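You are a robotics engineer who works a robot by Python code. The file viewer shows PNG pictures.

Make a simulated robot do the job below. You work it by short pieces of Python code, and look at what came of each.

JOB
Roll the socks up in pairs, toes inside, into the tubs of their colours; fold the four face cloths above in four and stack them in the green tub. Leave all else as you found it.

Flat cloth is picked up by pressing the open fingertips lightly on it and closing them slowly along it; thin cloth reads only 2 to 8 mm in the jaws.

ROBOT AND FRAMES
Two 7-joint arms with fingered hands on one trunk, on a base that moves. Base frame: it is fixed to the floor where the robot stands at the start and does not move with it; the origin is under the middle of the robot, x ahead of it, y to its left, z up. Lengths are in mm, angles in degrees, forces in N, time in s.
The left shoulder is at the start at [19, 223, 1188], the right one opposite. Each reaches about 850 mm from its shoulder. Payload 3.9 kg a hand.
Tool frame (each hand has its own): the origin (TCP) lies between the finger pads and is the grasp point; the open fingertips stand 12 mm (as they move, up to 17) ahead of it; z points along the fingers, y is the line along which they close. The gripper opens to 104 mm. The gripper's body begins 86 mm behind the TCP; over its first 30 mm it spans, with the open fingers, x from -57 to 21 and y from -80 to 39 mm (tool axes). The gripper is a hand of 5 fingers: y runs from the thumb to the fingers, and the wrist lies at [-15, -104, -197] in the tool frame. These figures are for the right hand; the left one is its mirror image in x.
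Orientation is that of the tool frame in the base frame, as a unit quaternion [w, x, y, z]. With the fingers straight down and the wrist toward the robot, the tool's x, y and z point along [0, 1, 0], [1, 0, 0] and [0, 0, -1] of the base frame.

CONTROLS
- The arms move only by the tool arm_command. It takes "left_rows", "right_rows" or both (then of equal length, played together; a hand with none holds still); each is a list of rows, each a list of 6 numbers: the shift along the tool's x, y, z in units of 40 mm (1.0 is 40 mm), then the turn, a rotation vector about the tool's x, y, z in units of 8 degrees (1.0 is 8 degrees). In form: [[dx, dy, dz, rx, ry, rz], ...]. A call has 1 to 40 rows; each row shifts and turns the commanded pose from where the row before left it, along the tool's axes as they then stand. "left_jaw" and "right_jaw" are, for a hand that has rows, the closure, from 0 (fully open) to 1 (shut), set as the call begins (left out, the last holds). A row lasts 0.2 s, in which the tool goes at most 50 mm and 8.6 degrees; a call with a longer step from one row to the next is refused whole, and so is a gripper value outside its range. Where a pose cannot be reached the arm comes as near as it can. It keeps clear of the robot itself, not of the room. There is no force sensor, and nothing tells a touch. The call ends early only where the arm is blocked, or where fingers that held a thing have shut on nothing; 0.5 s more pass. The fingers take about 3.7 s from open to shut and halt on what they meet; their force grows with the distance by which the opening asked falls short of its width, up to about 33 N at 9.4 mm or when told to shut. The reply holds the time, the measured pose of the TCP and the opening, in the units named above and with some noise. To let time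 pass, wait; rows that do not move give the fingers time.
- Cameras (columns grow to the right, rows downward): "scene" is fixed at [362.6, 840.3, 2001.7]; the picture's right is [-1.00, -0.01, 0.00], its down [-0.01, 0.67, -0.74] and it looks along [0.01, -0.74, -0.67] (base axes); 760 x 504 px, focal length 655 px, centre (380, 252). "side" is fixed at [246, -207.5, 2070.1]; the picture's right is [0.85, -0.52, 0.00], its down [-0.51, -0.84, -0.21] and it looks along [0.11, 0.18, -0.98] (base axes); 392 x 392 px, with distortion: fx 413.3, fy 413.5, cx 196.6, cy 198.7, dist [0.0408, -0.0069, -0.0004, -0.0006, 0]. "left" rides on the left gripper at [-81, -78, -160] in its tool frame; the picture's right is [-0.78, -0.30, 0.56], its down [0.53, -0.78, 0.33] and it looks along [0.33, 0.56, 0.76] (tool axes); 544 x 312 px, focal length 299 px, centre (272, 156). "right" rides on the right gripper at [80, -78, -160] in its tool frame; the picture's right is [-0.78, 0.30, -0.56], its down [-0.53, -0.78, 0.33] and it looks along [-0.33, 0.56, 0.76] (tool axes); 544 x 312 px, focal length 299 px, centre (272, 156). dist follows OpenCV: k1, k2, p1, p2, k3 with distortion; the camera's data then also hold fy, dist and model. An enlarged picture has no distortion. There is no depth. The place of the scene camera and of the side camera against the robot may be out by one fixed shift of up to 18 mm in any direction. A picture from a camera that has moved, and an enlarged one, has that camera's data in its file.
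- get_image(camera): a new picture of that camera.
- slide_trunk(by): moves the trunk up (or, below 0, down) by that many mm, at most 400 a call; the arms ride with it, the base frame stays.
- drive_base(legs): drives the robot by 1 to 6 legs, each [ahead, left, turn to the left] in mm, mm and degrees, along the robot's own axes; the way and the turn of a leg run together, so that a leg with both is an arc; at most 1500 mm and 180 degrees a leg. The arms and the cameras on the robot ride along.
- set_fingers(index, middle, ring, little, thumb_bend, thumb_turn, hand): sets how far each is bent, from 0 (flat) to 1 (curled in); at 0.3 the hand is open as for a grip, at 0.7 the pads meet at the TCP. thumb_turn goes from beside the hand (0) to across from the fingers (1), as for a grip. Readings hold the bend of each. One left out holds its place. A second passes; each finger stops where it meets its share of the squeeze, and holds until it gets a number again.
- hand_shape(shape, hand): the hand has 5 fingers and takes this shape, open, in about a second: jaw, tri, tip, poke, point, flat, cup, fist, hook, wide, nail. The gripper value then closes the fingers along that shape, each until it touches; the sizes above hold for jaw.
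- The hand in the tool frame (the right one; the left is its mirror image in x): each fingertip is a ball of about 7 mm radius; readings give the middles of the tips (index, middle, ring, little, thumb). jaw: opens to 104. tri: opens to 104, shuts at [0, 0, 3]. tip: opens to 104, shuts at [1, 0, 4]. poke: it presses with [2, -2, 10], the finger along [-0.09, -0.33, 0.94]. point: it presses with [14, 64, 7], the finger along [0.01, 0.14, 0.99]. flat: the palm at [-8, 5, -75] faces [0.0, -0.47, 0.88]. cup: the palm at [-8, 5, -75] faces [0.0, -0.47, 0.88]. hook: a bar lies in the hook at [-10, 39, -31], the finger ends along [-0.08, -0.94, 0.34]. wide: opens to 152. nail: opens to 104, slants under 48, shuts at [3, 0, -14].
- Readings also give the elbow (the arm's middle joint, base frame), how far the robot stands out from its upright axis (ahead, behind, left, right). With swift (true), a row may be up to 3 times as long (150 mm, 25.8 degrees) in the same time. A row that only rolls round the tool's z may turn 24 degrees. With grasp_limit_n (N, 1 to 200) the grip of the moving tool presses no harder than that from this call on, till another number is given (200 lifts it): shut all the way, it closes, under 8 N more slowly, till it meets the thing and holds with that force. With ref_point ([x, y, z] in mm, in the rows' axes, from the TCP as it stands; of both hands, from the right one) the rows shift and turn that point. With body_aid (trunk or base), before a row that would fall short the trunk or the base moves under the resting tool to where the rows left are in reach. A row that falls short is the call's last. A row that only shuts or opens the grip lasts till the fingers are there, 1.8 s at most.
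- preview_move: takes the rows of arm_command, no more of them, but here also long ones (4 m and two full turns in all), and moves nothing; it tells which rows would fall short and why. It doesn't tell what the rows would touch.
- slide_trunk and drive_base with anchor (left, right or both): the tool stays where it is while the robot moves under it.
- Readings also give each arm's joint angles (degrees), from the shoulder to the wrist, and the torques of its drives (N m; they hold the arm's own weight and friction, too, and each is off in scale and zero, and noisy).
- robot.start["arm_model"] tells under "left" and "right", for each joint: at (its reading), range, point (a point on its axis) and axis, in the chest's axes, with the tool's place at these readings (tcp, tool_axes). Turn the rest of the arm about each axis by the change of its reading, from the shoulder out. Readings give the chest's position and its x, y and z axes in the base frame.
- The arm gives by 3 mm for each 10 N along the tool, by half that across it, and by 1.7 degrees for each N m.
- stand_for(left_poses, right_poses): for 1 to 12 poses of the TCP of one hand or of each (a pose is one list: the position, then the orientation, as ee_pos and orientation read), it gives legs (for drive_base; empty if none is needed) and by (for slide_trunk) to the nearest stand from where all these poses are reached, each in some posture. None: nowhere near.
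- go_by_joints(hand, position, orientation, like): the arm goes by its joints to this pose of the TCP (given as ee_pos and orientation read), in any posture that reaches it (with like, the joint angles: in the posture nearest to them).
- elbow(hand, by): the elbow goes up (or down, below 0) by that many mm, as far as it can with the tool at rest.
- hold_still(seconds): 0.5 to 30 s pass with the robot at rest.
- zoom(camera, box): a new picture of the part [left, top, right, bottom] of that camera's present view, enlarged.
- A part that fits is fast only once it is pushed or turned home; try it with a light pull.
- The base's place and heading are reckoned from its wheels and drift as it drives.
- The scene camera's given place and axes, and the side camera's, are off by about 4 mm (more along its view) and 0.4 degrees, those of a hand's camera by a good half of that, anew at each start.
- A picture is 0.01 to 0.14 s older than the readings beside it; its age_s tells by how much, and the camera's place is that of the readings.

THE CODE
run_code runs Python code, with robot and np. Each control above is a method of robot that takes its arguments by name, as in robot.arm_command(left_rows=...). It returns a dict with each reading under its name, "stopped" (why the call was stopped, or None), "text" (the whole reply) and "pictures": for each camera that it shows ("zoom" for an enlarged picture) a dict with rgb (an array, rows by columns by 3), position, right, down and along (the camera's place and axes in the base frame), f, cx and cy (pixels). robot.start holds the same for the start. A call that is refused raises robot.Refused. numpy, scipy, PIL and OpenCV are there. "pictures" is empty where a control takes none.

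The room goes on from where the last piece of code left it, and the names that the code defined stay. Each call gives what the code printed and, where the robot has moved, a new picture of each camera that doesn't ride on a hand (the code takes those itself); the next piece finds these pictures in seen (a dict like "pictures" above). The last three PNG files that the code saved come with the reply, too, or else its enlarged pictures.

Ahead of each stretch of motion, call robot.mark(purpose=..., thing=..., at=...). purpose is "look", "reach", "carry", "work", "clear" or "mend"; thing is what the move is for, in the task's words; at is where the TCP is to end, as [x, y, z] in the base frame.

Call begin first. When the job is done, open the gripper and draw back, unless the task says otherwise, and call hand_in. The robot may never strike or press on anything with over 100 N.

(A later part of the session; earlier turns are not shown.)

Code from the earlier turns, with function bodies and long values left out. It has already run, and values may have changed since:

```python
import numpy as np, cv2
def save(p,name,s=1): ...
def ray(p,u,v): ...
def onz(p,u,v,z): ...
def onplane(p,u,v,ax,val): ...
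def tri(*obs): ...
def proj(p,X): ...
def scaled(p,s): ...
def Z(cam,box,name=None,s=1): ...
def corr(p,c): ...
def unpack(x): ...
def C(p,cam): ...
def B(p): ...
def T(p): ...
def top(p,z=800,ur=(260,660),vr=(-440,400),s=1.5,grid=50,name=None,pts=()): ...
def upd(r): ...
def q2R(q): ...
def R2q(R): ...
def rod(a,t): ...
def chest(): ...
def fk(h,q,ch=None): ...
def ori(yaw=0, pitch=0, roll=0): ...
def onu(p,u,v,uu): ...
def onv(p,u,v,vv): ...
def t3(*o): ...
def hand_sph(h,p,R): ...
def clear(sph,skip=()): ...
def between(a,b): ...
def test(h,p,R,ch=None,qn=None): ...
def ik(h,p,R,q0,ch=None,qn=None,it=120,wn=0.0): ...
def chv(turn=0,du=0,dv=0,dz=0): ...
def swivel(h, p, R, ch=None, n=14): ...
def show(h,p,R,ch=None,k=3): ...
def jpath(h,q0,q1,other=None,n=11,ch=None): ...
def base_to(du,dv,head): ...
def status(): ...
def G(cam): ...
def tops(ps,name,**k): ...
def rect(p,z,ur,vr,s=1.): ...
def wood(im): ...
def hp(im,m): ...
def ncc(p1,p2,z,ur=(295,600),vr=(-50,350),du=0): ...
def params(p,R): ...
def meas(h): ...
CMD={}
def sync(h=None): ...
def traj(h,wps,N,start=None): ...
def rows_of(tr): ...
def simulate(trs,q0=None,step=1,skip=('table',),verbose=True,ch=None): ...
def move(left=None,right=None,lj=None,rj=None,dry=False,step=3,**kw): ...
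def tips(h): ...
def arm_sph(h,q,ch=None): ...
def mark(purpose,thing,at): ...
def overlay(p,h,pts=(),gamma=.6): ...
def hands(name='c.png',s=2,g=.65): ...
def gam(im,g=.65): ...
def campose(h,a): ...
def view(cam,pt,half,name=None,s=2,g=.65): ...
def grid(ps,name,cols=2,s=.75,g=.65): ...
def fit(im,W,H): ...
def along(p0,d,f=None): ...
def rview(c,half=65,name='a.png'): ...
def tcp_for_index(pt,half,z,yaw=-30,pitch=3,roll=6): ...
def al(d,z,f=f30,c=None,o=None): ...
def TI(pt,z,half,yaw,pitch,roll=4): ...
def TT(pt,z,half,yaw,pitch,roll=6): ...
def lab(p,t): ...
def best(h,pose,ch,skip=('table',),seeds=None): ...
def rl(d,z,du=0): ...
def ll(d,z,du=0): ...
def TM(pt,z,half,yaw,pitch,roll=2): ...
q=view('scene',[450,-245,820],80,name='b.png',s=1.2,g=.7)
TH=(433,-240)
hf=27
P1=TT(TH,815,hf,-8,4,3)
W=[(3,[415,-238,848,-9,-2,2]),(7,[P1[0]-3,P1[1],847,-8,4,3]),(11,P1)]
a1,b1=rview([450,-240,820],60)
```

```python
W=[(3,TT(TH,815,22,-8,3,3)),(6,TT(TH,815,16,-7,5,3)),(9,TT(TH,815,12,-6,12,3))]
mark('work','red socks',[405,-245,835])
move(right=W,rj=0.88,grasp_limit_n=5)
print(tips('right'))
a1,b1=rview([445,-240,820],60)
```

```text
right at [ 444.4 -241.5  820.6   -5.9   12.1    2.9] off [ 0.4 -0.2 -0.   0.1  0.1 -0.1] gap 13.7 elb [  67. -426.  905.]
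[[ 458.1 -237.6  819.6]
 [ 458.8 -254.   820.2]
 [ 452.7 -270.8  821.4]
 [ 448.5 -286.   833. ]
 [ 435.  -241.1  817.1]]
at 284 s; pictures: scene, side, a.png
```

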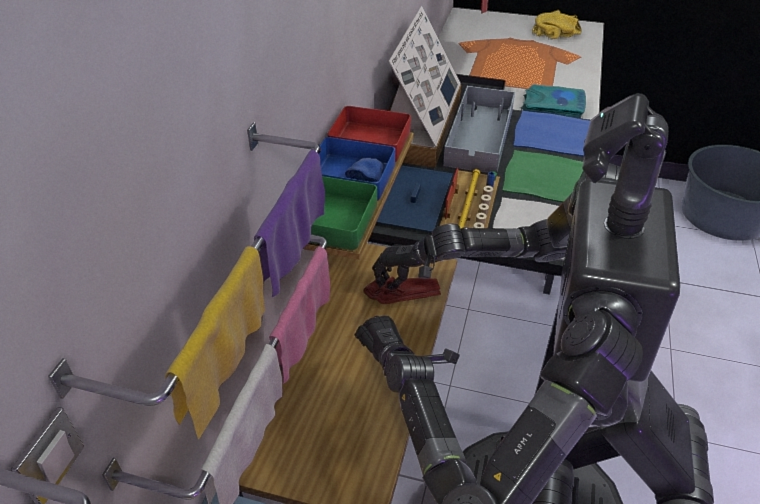

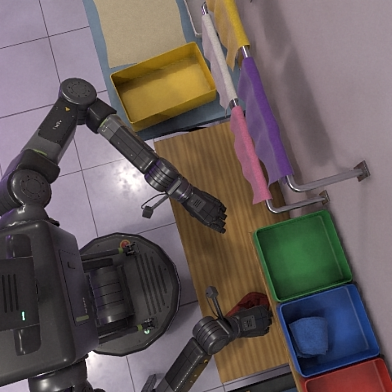

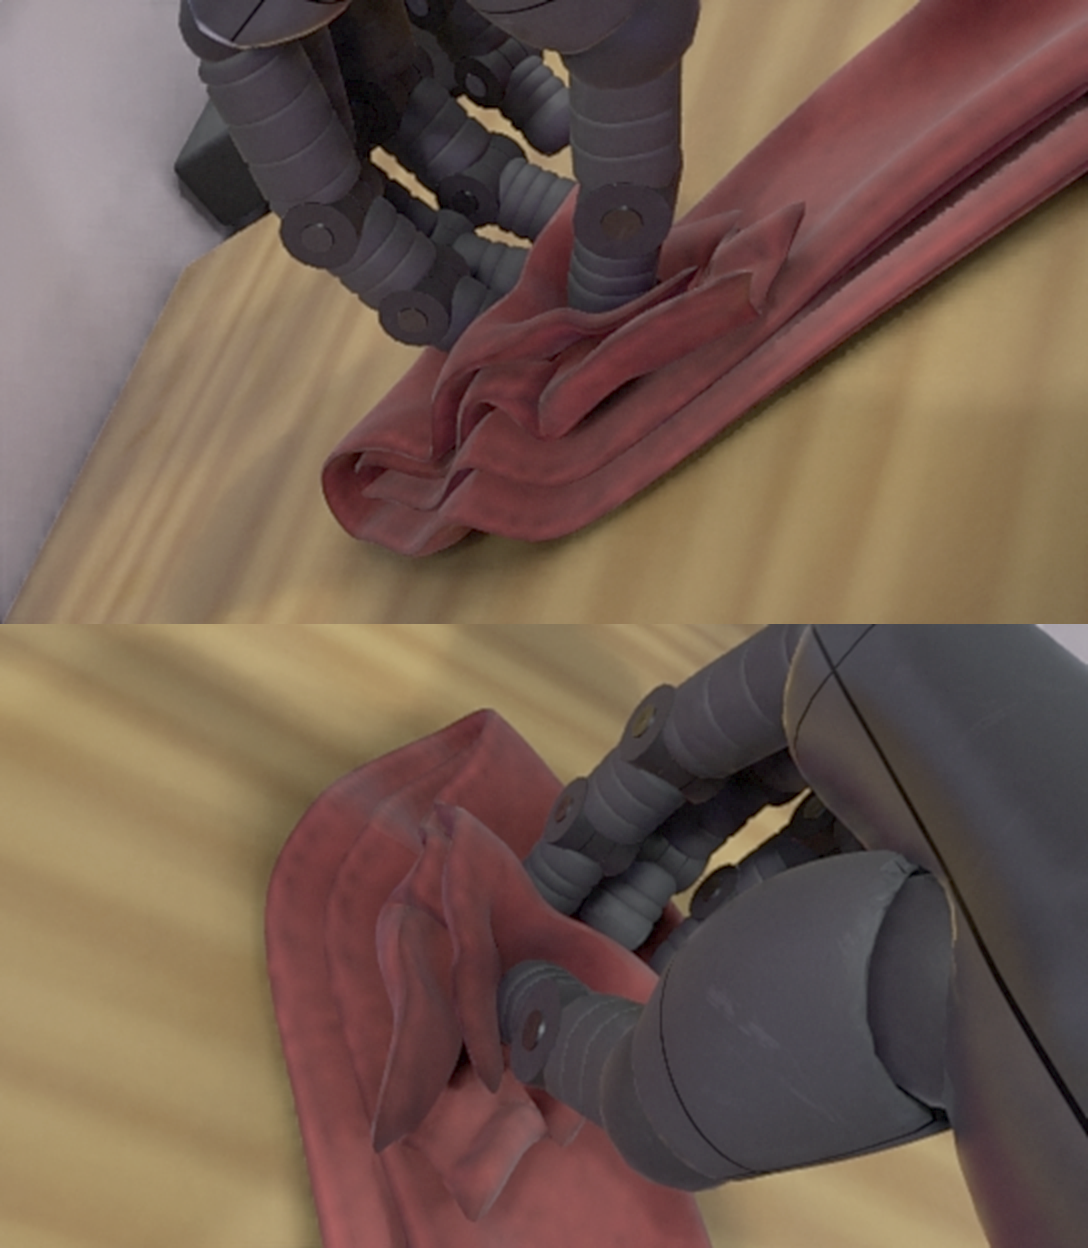

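```python
W=[(5,TT(TH,815.5,13,-5,36,2))]
move(right=W)
print(tips('right'))
a1,b1=rview([445,-240,820],55)
```

```text
right at [ 440.8 -240.7  826.    -4.8   36.     1.9] off [-0.8  0.2  0.3  0.2 -0.  -0.1] gap 12.5 elb [  -7. -418.  890.]
[[ 452.7 -235.3  828.9]
 [ 451.9 -252.9  830.5]
 [ 444.4 -269.1  829.7]
 [ 439.3 -283.9  841.2]
 [ 431.9 -240.4  817.2]]
at 285 s; pictures: scene, side, a.png
```

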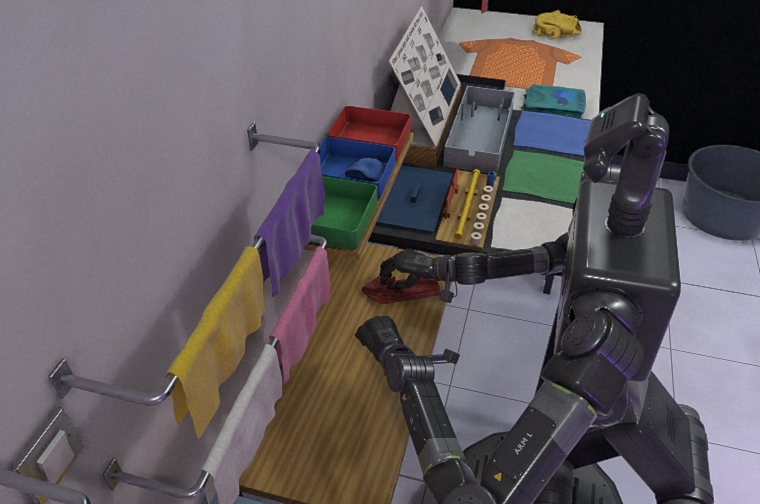

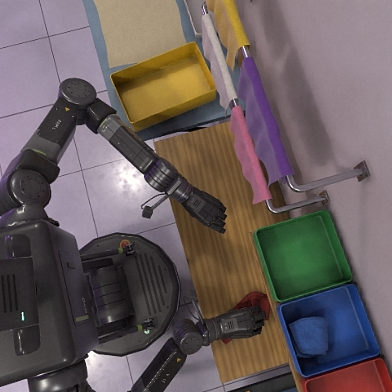

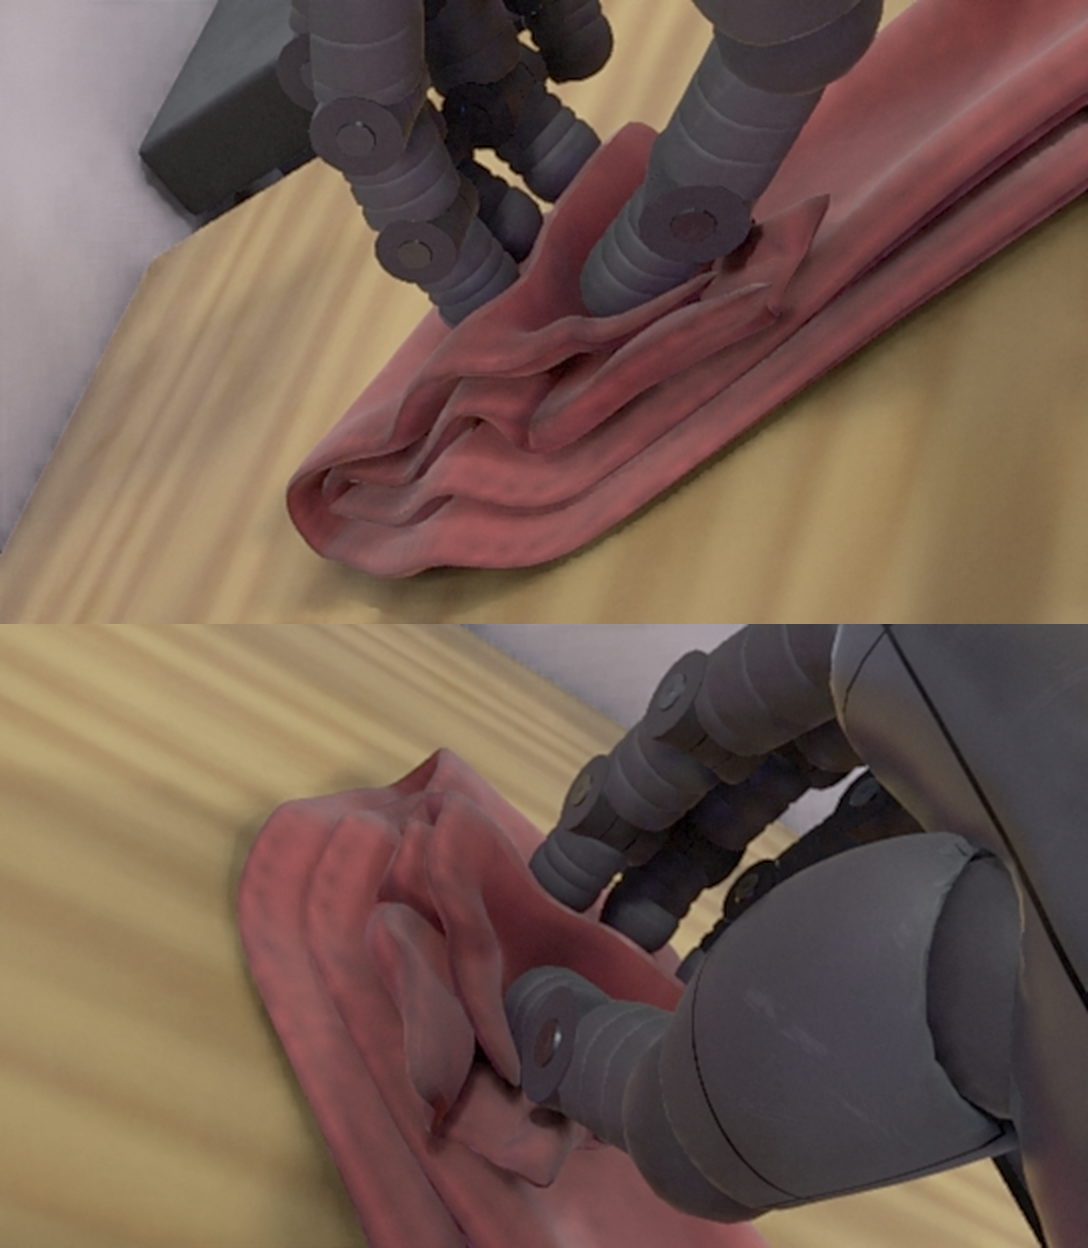

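```python
c=list(CMD['right']);c[2]+=1.5;c[0]-=1
move(right=[(5,c)],rj=1,grasp_limit_n=5)
move(right=[(5,[446,-242,856,-3,40,1])])
print(tips('right'))
a1,b1=rview([445,-240,830],60)
```

```text
right at [ 440.  -240.9  827.6   -4.8   36.     1.9] off [-0.6 -0.1  0.4  0.2 -0.  -0.1] gap 7.4 elb [  -8. -418.  890.]
right at [ 445.7 -242.5  855.8   -2.8   40.1    1. ] off [-0.3 -0.5 -0.2  0.2  0.1 -0. ] gap 7.0 elb [  -6. -424.  893.]
[[ 454.8 -236.6  858.8]
 [ 454.3 -253.8  859.2]
 [ 449.2 -271.1  859.4]
 [ 442.2 -285.7  869.5]
 [ 440.9 -242.   849. ]]
at 288 s; pictures: scene, side, a.png
```

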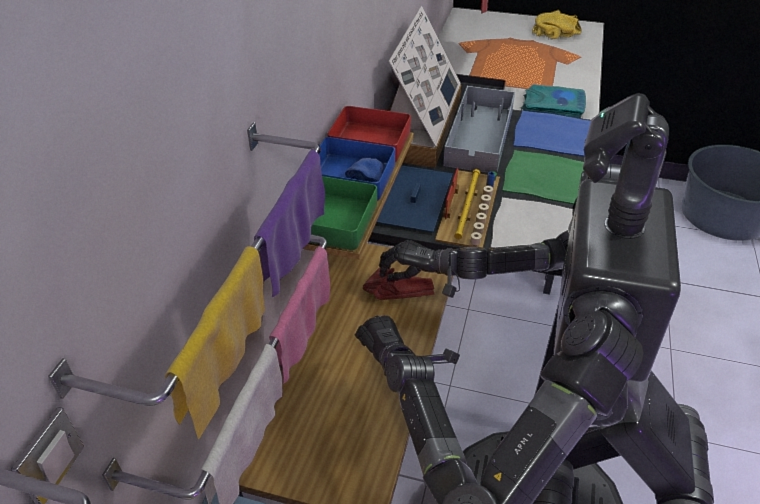

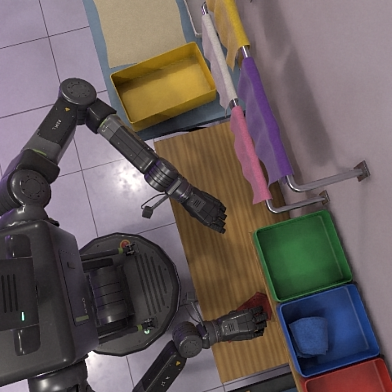

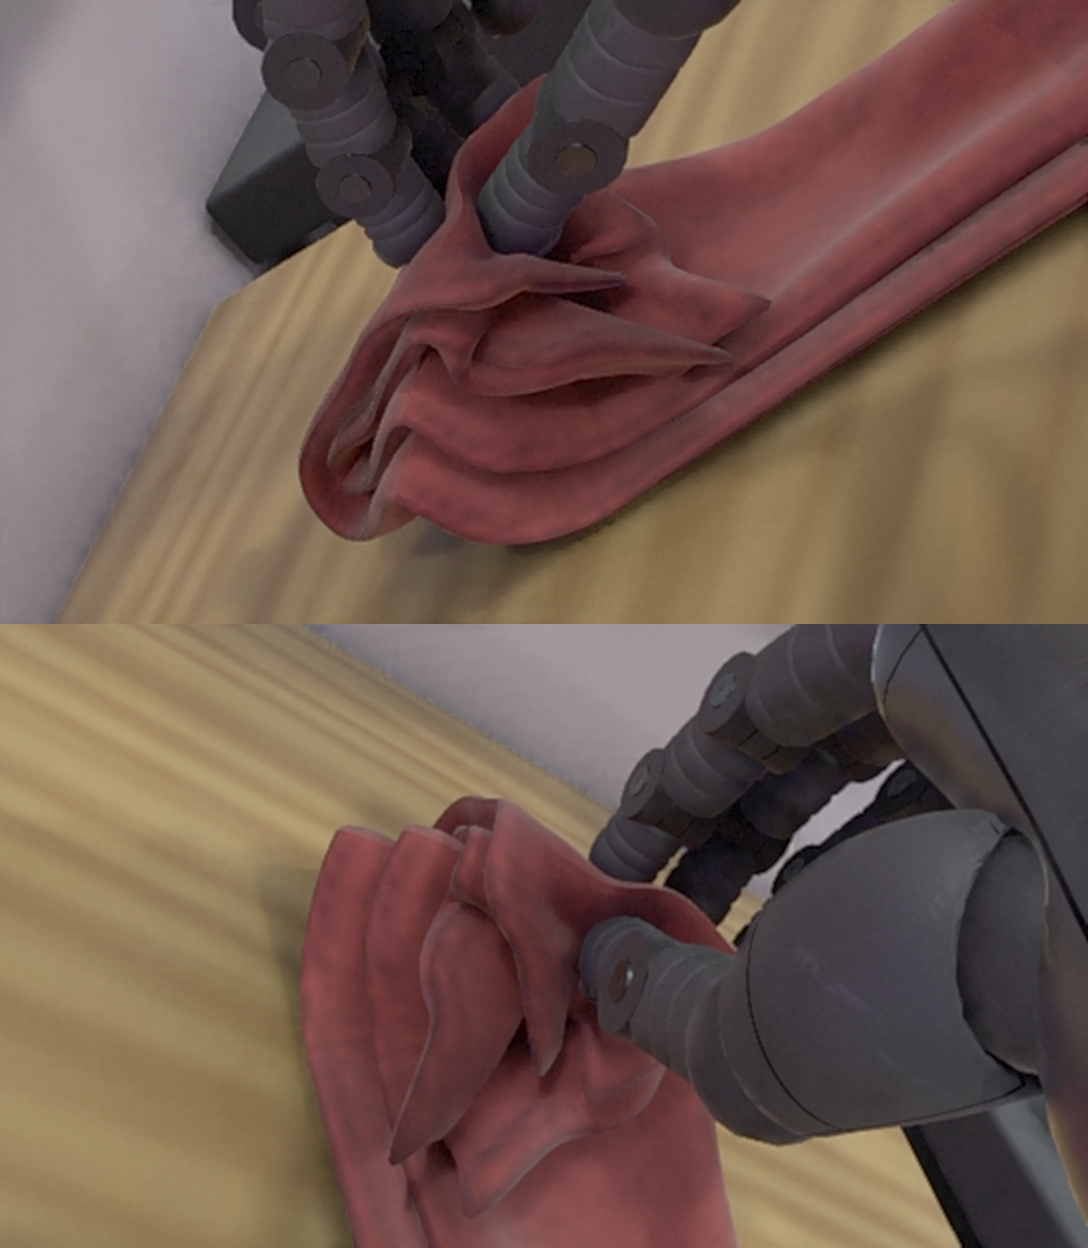

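```python
TH=(446,-241)
mark('mend','red socks',TT(TH,816,27,-8,4,3))
move(right=[(5,TT(TH,819,10.5,-5,16,2))])
W=[(2,TT(TH,816.5,13,-6,8,3)),(7,TT(TH,816.5,26,-8,5,3)),(8,TT(TH,817,27,-8,5,3)),(12,TT((452,-242),846,27,-10,6,3))]
move(right=W,rj=0.62)
a1,b1=rview([465,-240,820],65)
q=view('scene',[460,-245,820],90,s=1.2,g=.7)
tops([q,b1,a1],'b.png',z=815,ur=(380,560),vr=(-310,-170),s=4,grid=10)
```

```text
right at [ 455.  -242.   825.4   -4.6   16.2    2.1] off [-0.2 -0.1  0.4  0.4  0.2  0.1] gap 6.7 elb [  67. -430.  906.]
right at [ 478.5 -246.8  852.1   -9.8    5.8    3.1] off [ 0.4 -0.   0.1  0.2 -0.2  0.1] gap 38.6 elb [ 123. -411.  919.]
at 292 s; pictures: scene, side, a.png, b.png
```

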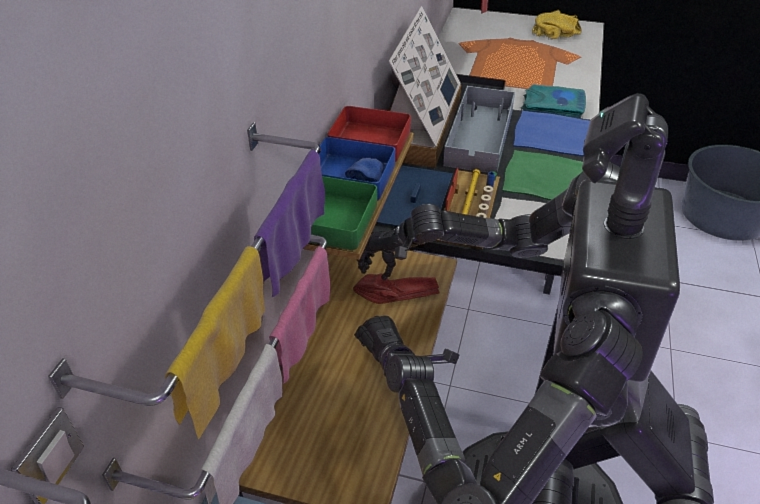

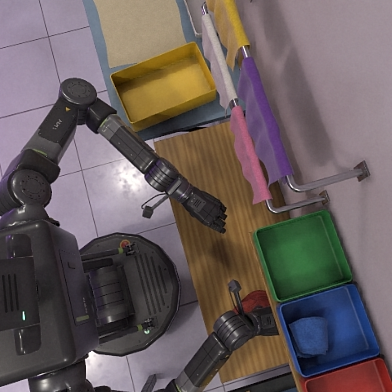

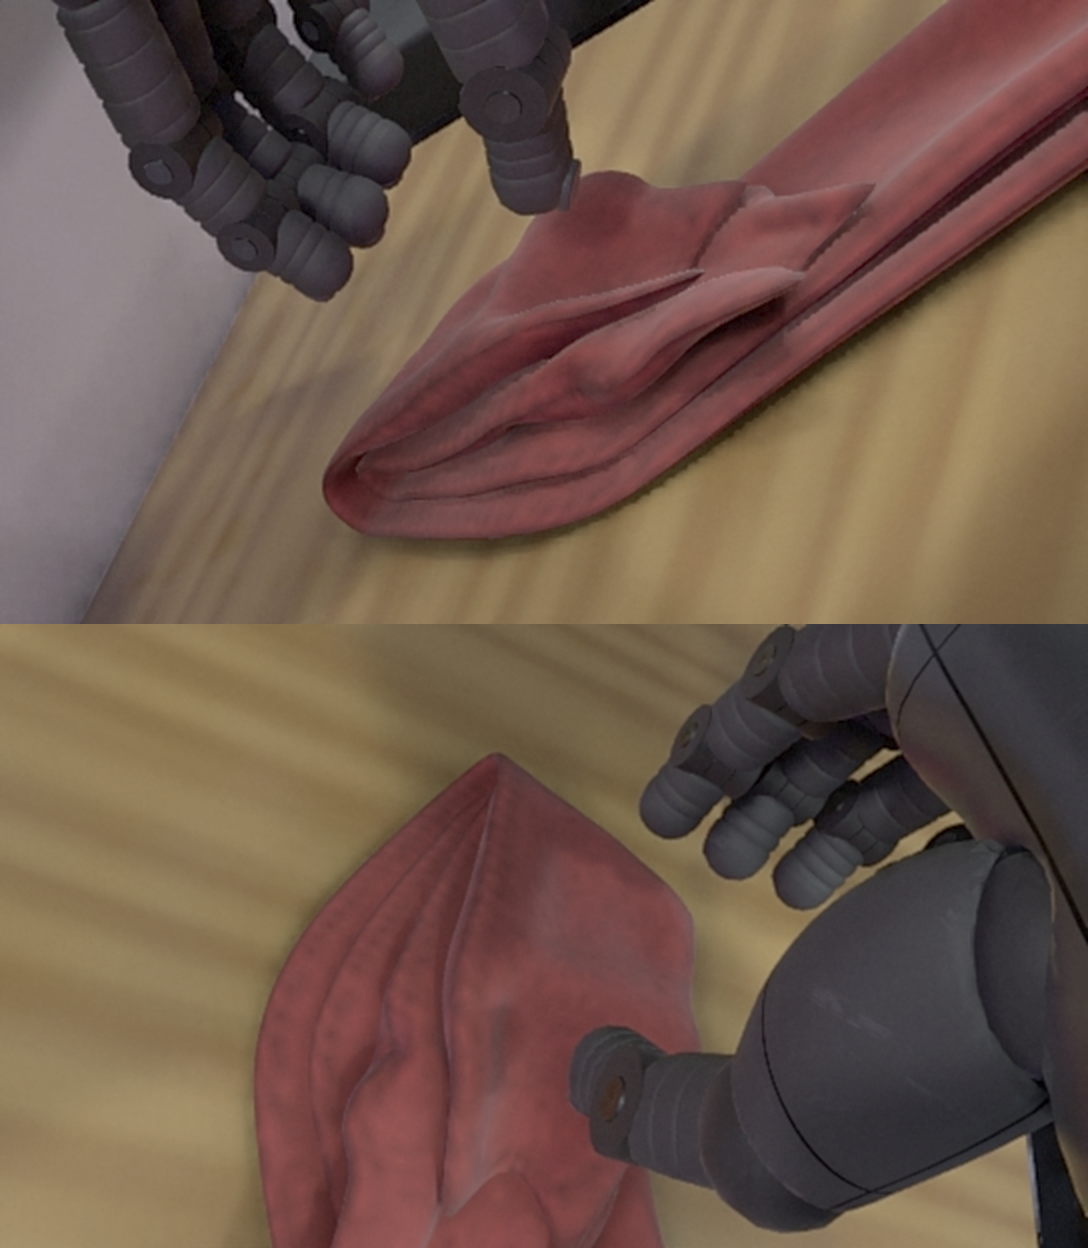

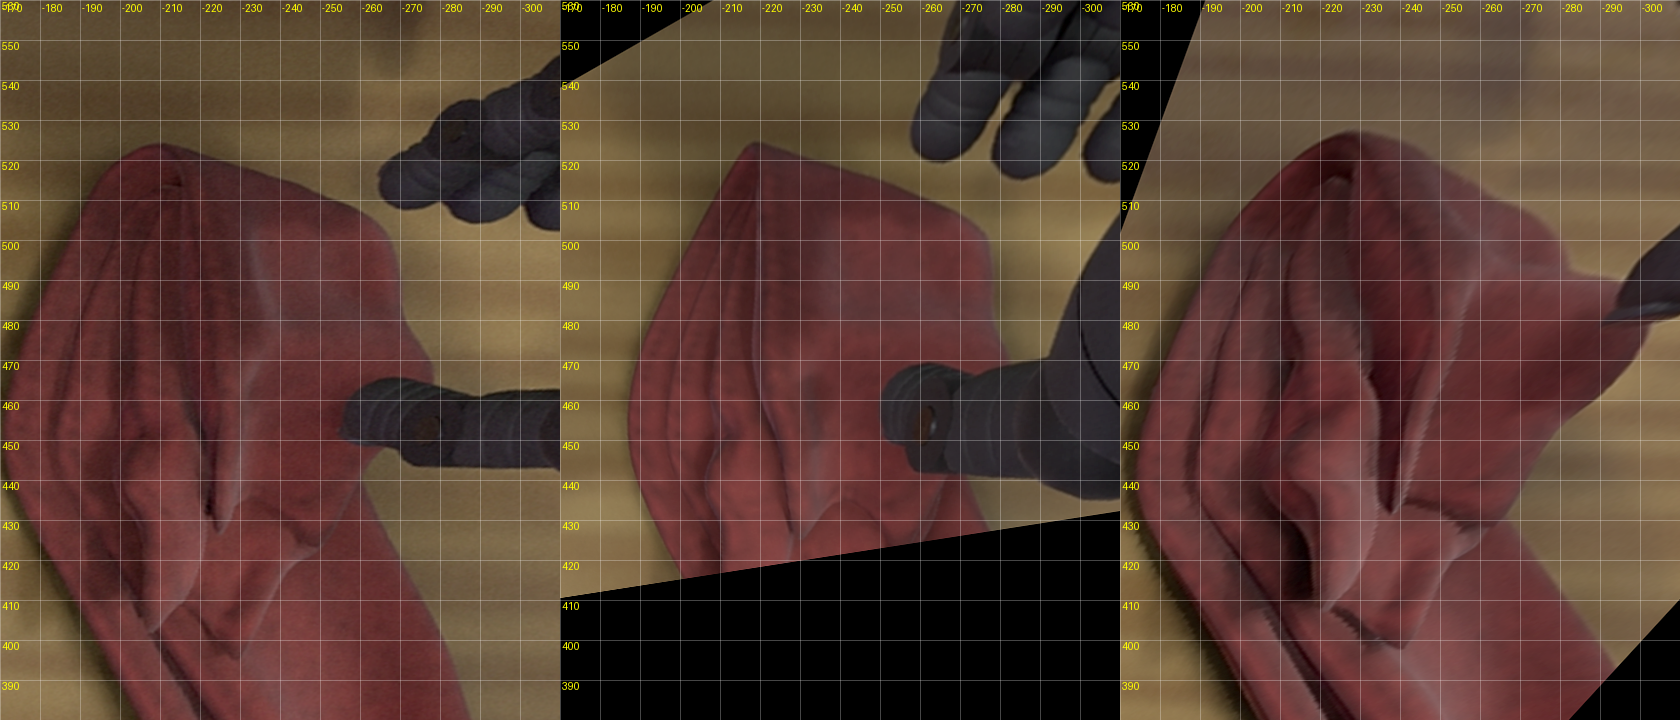

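```python
TH=(477,-237)
P1=TT(TH,815.5,26.5,-15,-4,3)
W=[(4,[P1[0],P1[1],838,-14,3,3]),(8,P1)]
W2=[(3,TT(TH,815.5,21,-15,-4,3)),(6,TT(TH,815.5,16,-14,9,3)),(9,TT(TH,815.5,12,-13,25,3))]
_=move(right=W+[(8+r,p) for r,p in W2],dry=True,step=2)
mark('work','red socks',[410,-245,835])
```

```text
max step 9.7 6.7
 0 r [ 25  25 -28 110   8 -83  43] e0 [(38, 'rtable', 'elb'), (58, 'shelf', 'flange')] | (124, 'fm', 'cam')
 2 r [ 27  23 -28 106   7 -83  44] e0 [(43, 'rtable', 'elb'), (46, 'shelf', 'wrist')] | (119, 'fm', 'cam')
 4 r [ 29  21 -28 101   7 -83  45] e0 [(32, 'shelf', 'wrist'), (49, 'tubs', 'wrist')] | (116, 'fm', 'cam')
 6 r [ 30  20 -28  98   9 -85  44] e0 [(26, 'shelf', 'wrist'), (44, 'tubs', 'wrist')] | (119, 'fm', 'cam')
 8 r [ 31  20 -28  95  11 -86  43] e0 [(22, 'shelf', 'wrist'), (42, 'tubs', 'wrist')] | (122, 'fm', 'cam')
10 r [ 31  20 -28  96  11 -86  43] e0 [(24, 'shelf', 'wrist'), (43, 'tubs', 'wrist')] | (120, 'fm', 'cam')
12 r [ 29  20 -28  98   9 -85  44] e0 [(34, 'shelf', 'wrist'), (51, 'rtable', 'elb')] | (114, 'fm', 'cam')
14 r [ 23  22 -30 105  -1 -77  49] e0 [(36, 'rtable', 'elb'), (74, 'shelf', 'wrist')] | (100, 'fm', 'cam')
16 r [ 16  24 -33 109 -16 -67  55] e0 [(23, 'rtable', 'elb'), (101, 'wall', 'fm')] | (97, 'fm', 'cam')
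17 r [ 14  24 -33 109 -20 -64  57] e0 [(21, 'rtable', 'elb'), (105, 'wall', 'fm')] | (99, 'fm', 'cam')
every row is in reach
right fingertips at the last pose, as now bent (base frame): [[432.0, -366.0, 832.0], [424.0, -381.0, 831.0], [415.0, -396.0, 833.0], [405.0, -408.0, 845.0], [386.0, -348.0, 810.0]]
at 292 s; pictures: scene, side
```

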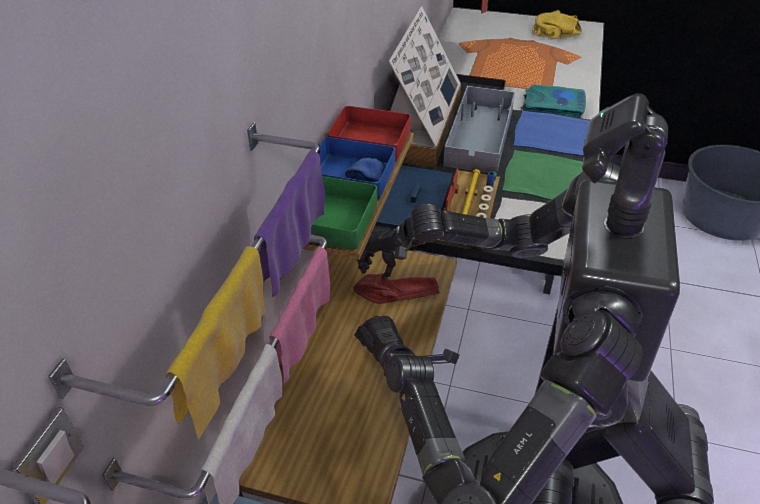

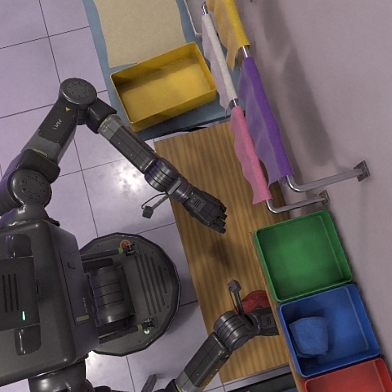

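```python
move(right=W)
a0,b0=rview([490,-240,820],55,name='b.png')
move(right=W2,rj=0.86,grasp_limit_n=5)
print(tips('right'))
a1,b1=rview([485,-240,820],55)
```

```text
right at [ 503.2 -244.1  817.1  -14.9   -3.9    3.3] off [0.5 0.  0.3 0.1 0.1 0.3] gap 38.9 elb [ 155. -385.  926.]
right at [ 485.5 -239.6  824.3  -13.2   24.9    3. ] off [-0.7 -0.3  0.8 -0.2 -0.1 -0. ] gap 12.5 elb [  73. -407.  898.]
[[ 499.5 -236.4  825.7]
 [ 496.4 -253.1  826.9]
 [ 486.4 -268.6  826.3]
 [ 479.6 -283.7  837.1]
 [ 477.1 -236.3  817.8]]
at 298 s; pictures: scene, side, b.png, a.png
```

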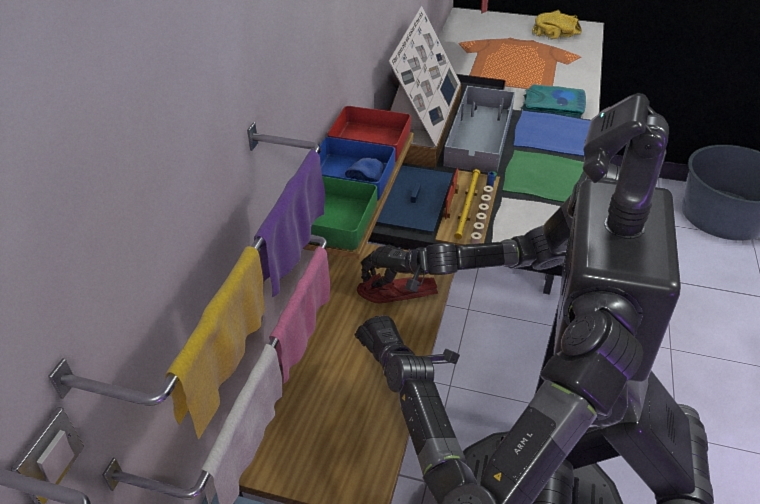

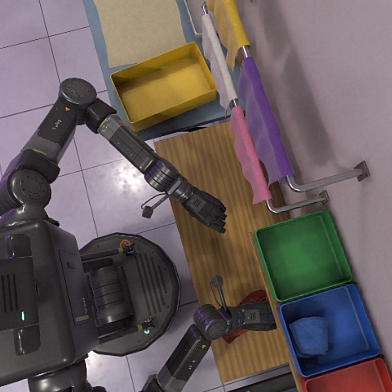

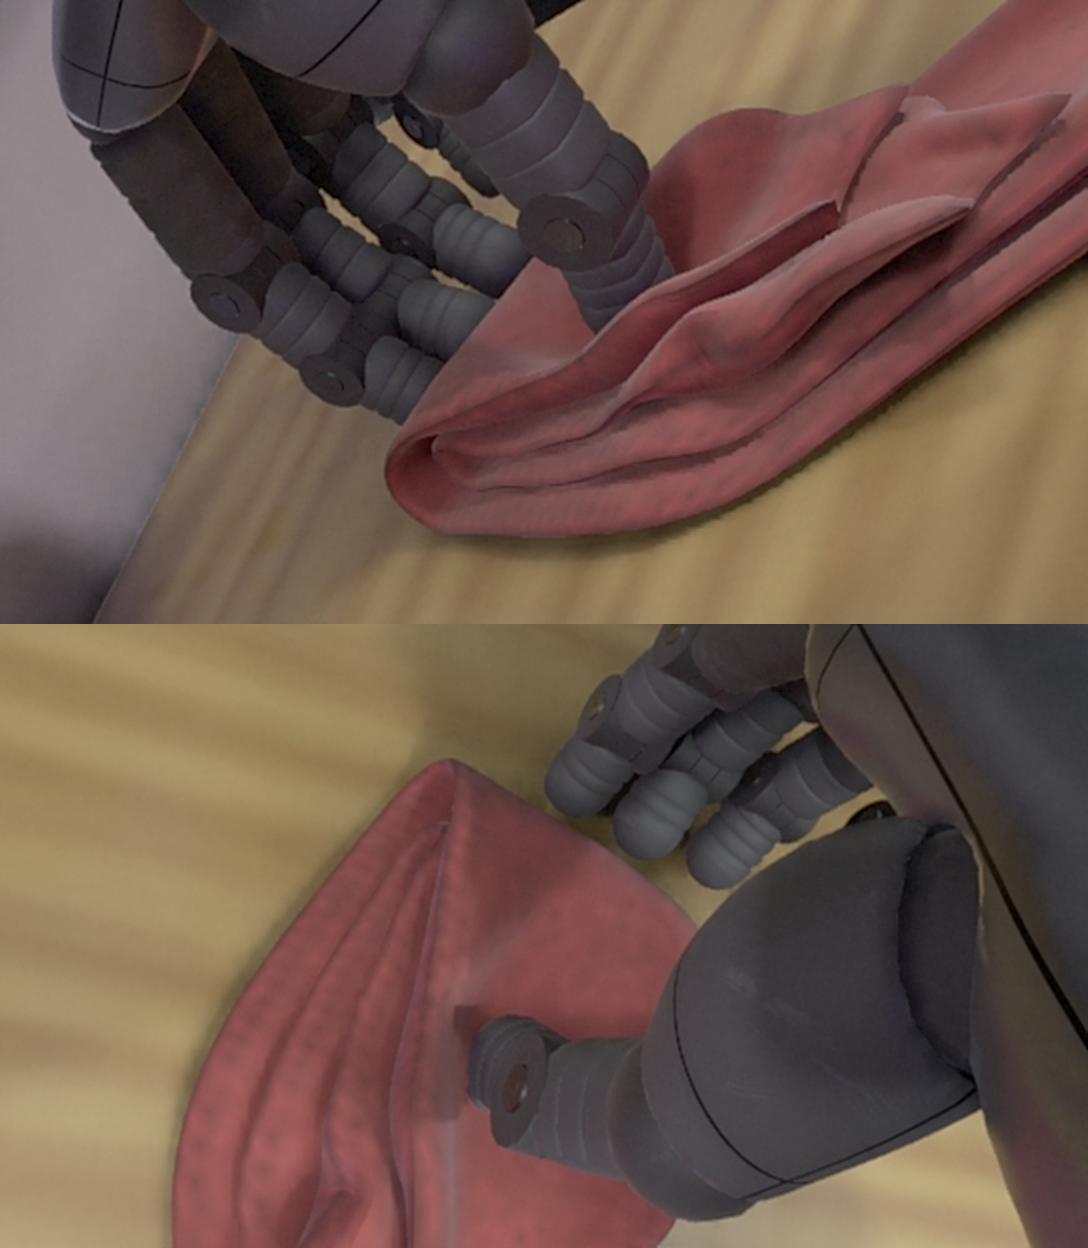

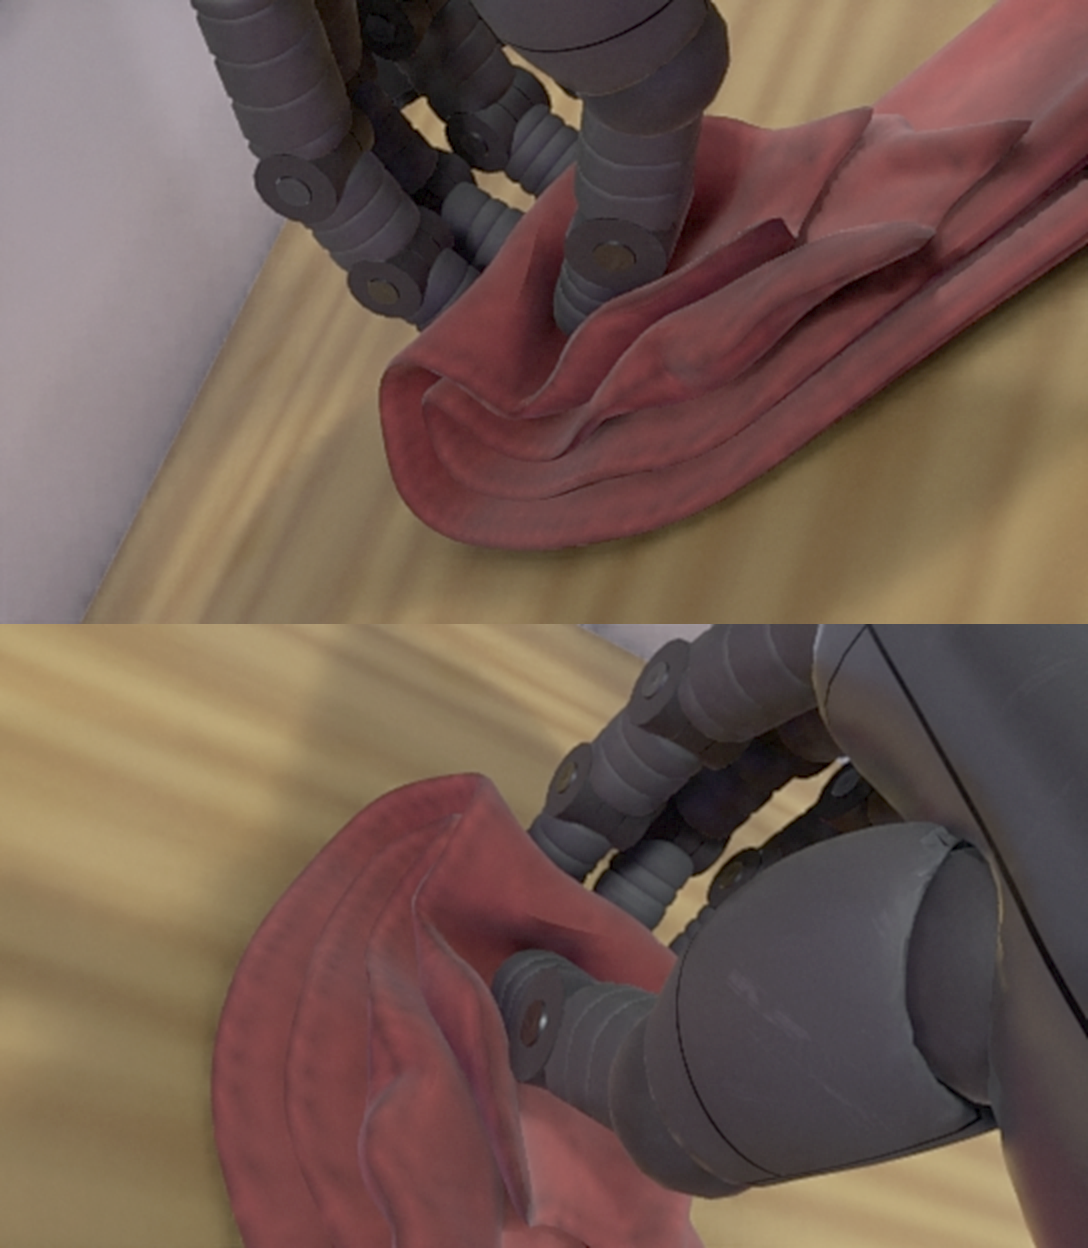

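```python
move(right=[(4,TT(TH,816.5,11,-13,29,3))],rj=1,grasp_limit_n=5)
W=[(4,[490,-237,862,-8,37,2]),(9,[490,-233,903,0,43,0])]
trs=move(right=W,dry=True)
```

```text
right at [ 484.2 -238.9  824.9  -13.2   29.1    3.1] off [-0.6  0.1  0.3 -0.2  0.1  0.1] gap 10.6 elb [  61. -405.  894.]
max step 12.4 3.0
 0 r [ 13  24 -34 109 -26 -61  61] e0 [(19, 'rtable', 'elb'), (110, 'wall', 'fm')] | (103, 'fm', 'cam')
 3 r [ 12  26 -34 112 -29 -57  62] e0 [(17, 'rtable', 'elb'), (111, 'wall', 'fm')] | (110, 'fm', 'cam')
 6 r [ 12  30 -34 115 -30 -53  61] e0 [(20, 'rtable', 'elb'), (106, 'shelf', 'palm')] | (125, 'fm', 'cam')
 9 r [ 13  32 -34 117 -29 -50  61] e0 [(27, 'rtable', 'elb'), (88, 'shelf', 'kn')] | (136, 'fm', 'cam')
every row is in reach
right fingertips at the last pose, as now bent (base frame): [[422.0, -351.0, 908.0], [418.0, -368.0, 909.0], [409.0, -383.0, 908.0], [398.0, -395.0, 918.0], [406.0, -352.0, 897.0]]
at 300 s; pictures: scene, side
```

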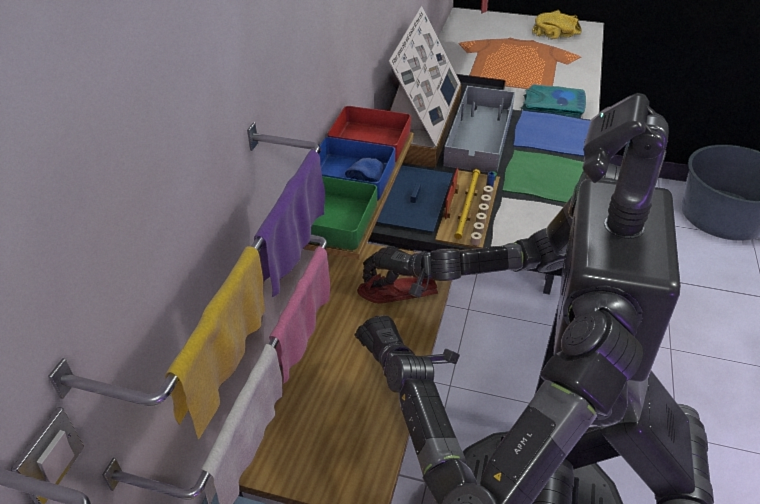

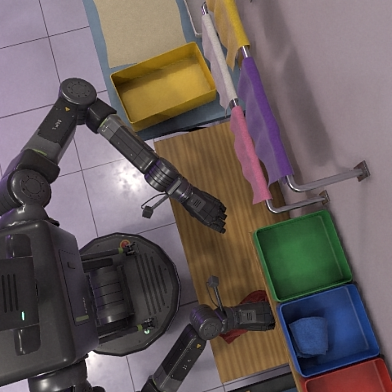

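```python
W=[(4,[492,-232,862,-8,37,2]),(9,[497,-220,903,0,43,0])]
move(right=W)
a1,b1=rview([480,-225,850],80)
q=view('scene',[450,-240,840],130,name='b.png',s=1.2,g=.7)
```

```text
right at [ 4.964e+02 -2.207e+02  9.037e+02  4.000e-01  4.300e+01 -2.000e-01] off [-0.6 -0.7  0.7  0.4  0.  -0.2] gap 10.6 elb [  67. -436.  910.]
at 302 s; pictures: scene, side, a.png, b.png
```

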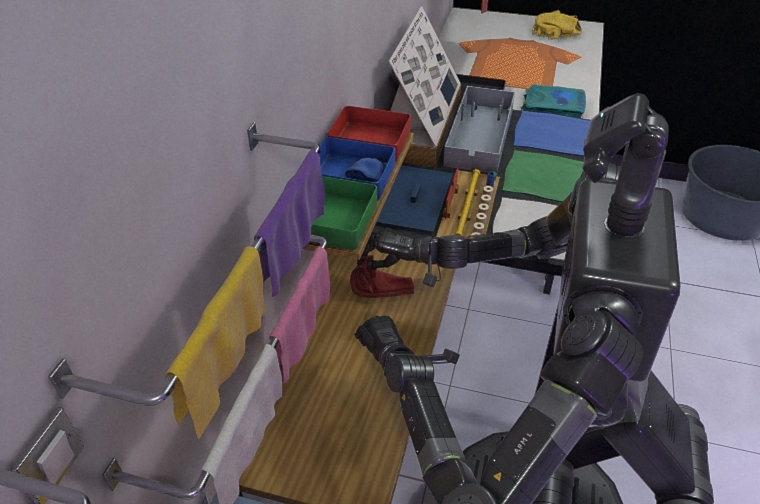

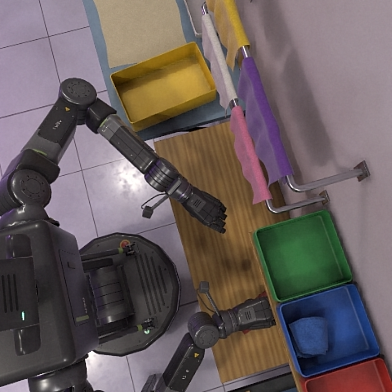

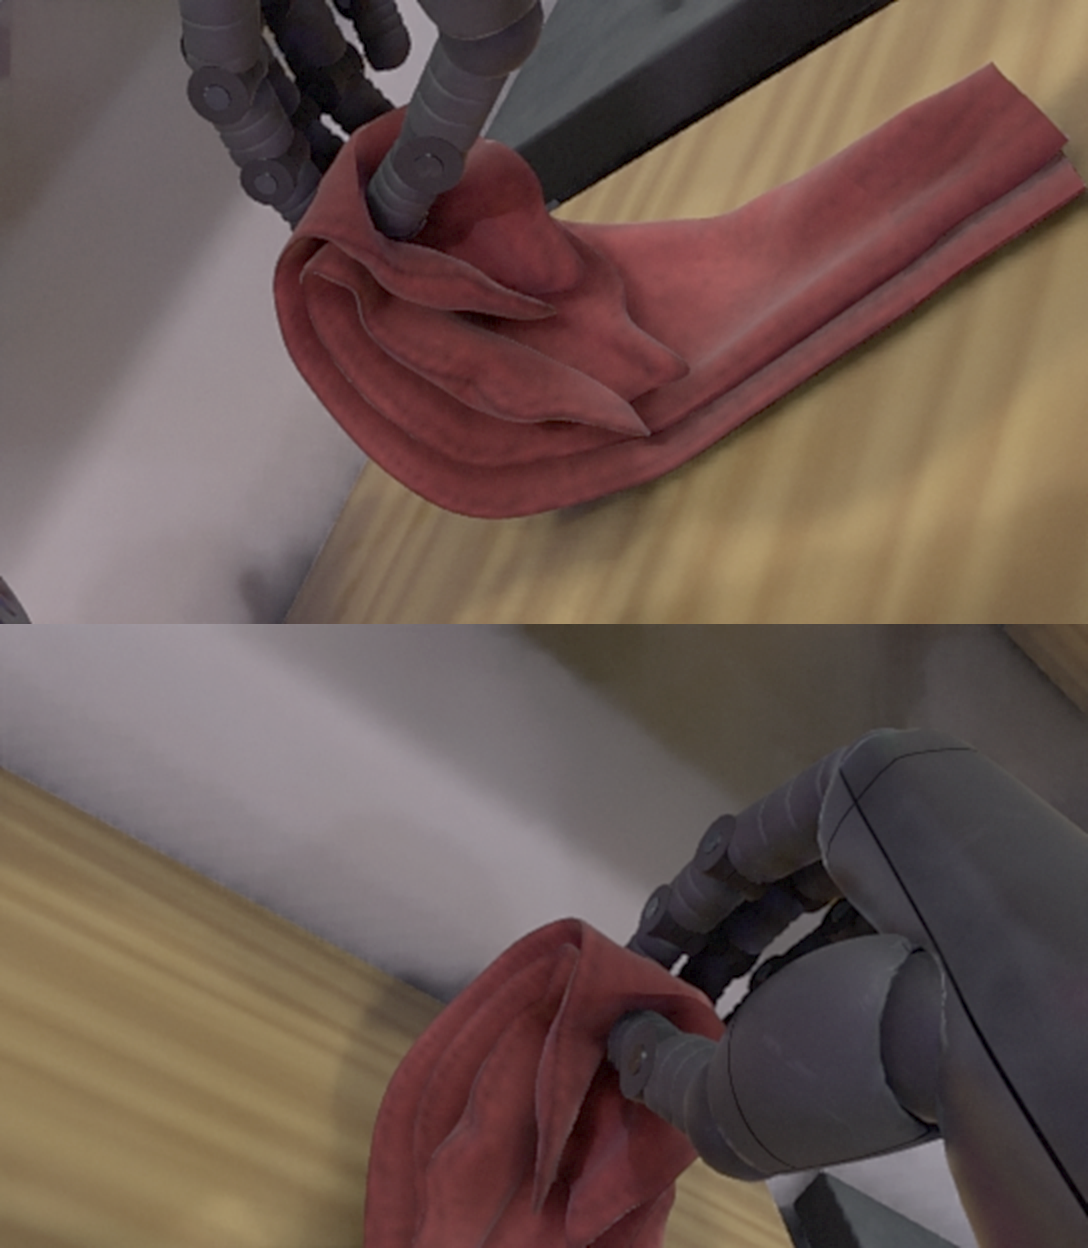

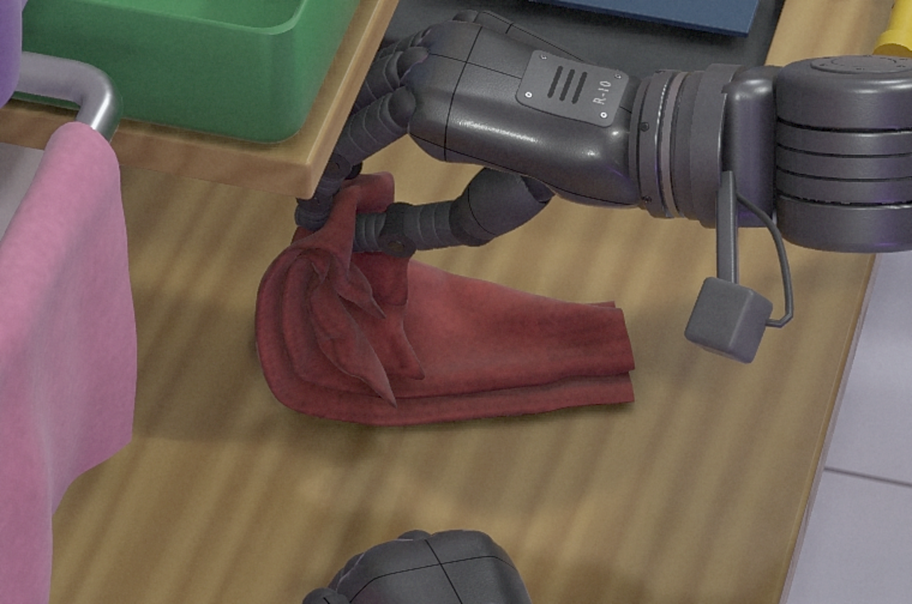

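```python
for n,o in dict(inL=((a1,648,433),(q,395,405)),inR=((a1,688,372),(q,422,378)),outL=((a1,553,312),(q,384,318),(b1,537,588)),outR=((a1,578,285),(q,405,303),(b1,568,622)),cuffL=((a1,1084,188),(q,634,402)),cuffR=((a1,992,63),(q,620,307)),cuffL2=((a1,1068,143),(q,634,368))).items(): print(n,t3(*o))
print(tips('right'))
sd=view('side',[430,-240,820],140,s=1.5)
tops([q,sd],'a.png',z=808,ur=(330,560),vr=(-330,-150),s=3,grid=20)
# right table corner
qq=view('scene',[60,-500,800],140,name='b.png',s=1.3);L=C(G('left'),'left');save(gam(scaled(L,2)['rgb'],.6),'c.png')
```

```text
inL (array([ 465., -201.,  817.]), [2.9, 2.9])
inR (array([ 458., -218.,  818.]), [2.9, 2.9])
outL (array([ 476., -222.,  848.]), [2.6, 3.8, 2.0])
outR (array([ 471., -232.,  848.]), [2.2, 2.4, 2.2])
cuffL (array([ 368., -232.,  813.]), [2.0, 2.0])
cuffR (array([ 384., -269.,  831.]), [1.9, 1.9])
cuffL2 (array([ 373., -250.,  815.]), [1.7, 1.7])
[[ 505.4 -215.1  908.3]
 [ 507.2 -230.9  908.2]
 [ 501.4 -248.6  908.1]
 [ 494.1 -263.9  919. ]
 [ 490.9 -220.5  898.1]]
at 302 s; pictures: a.png, b.png, c.png
```

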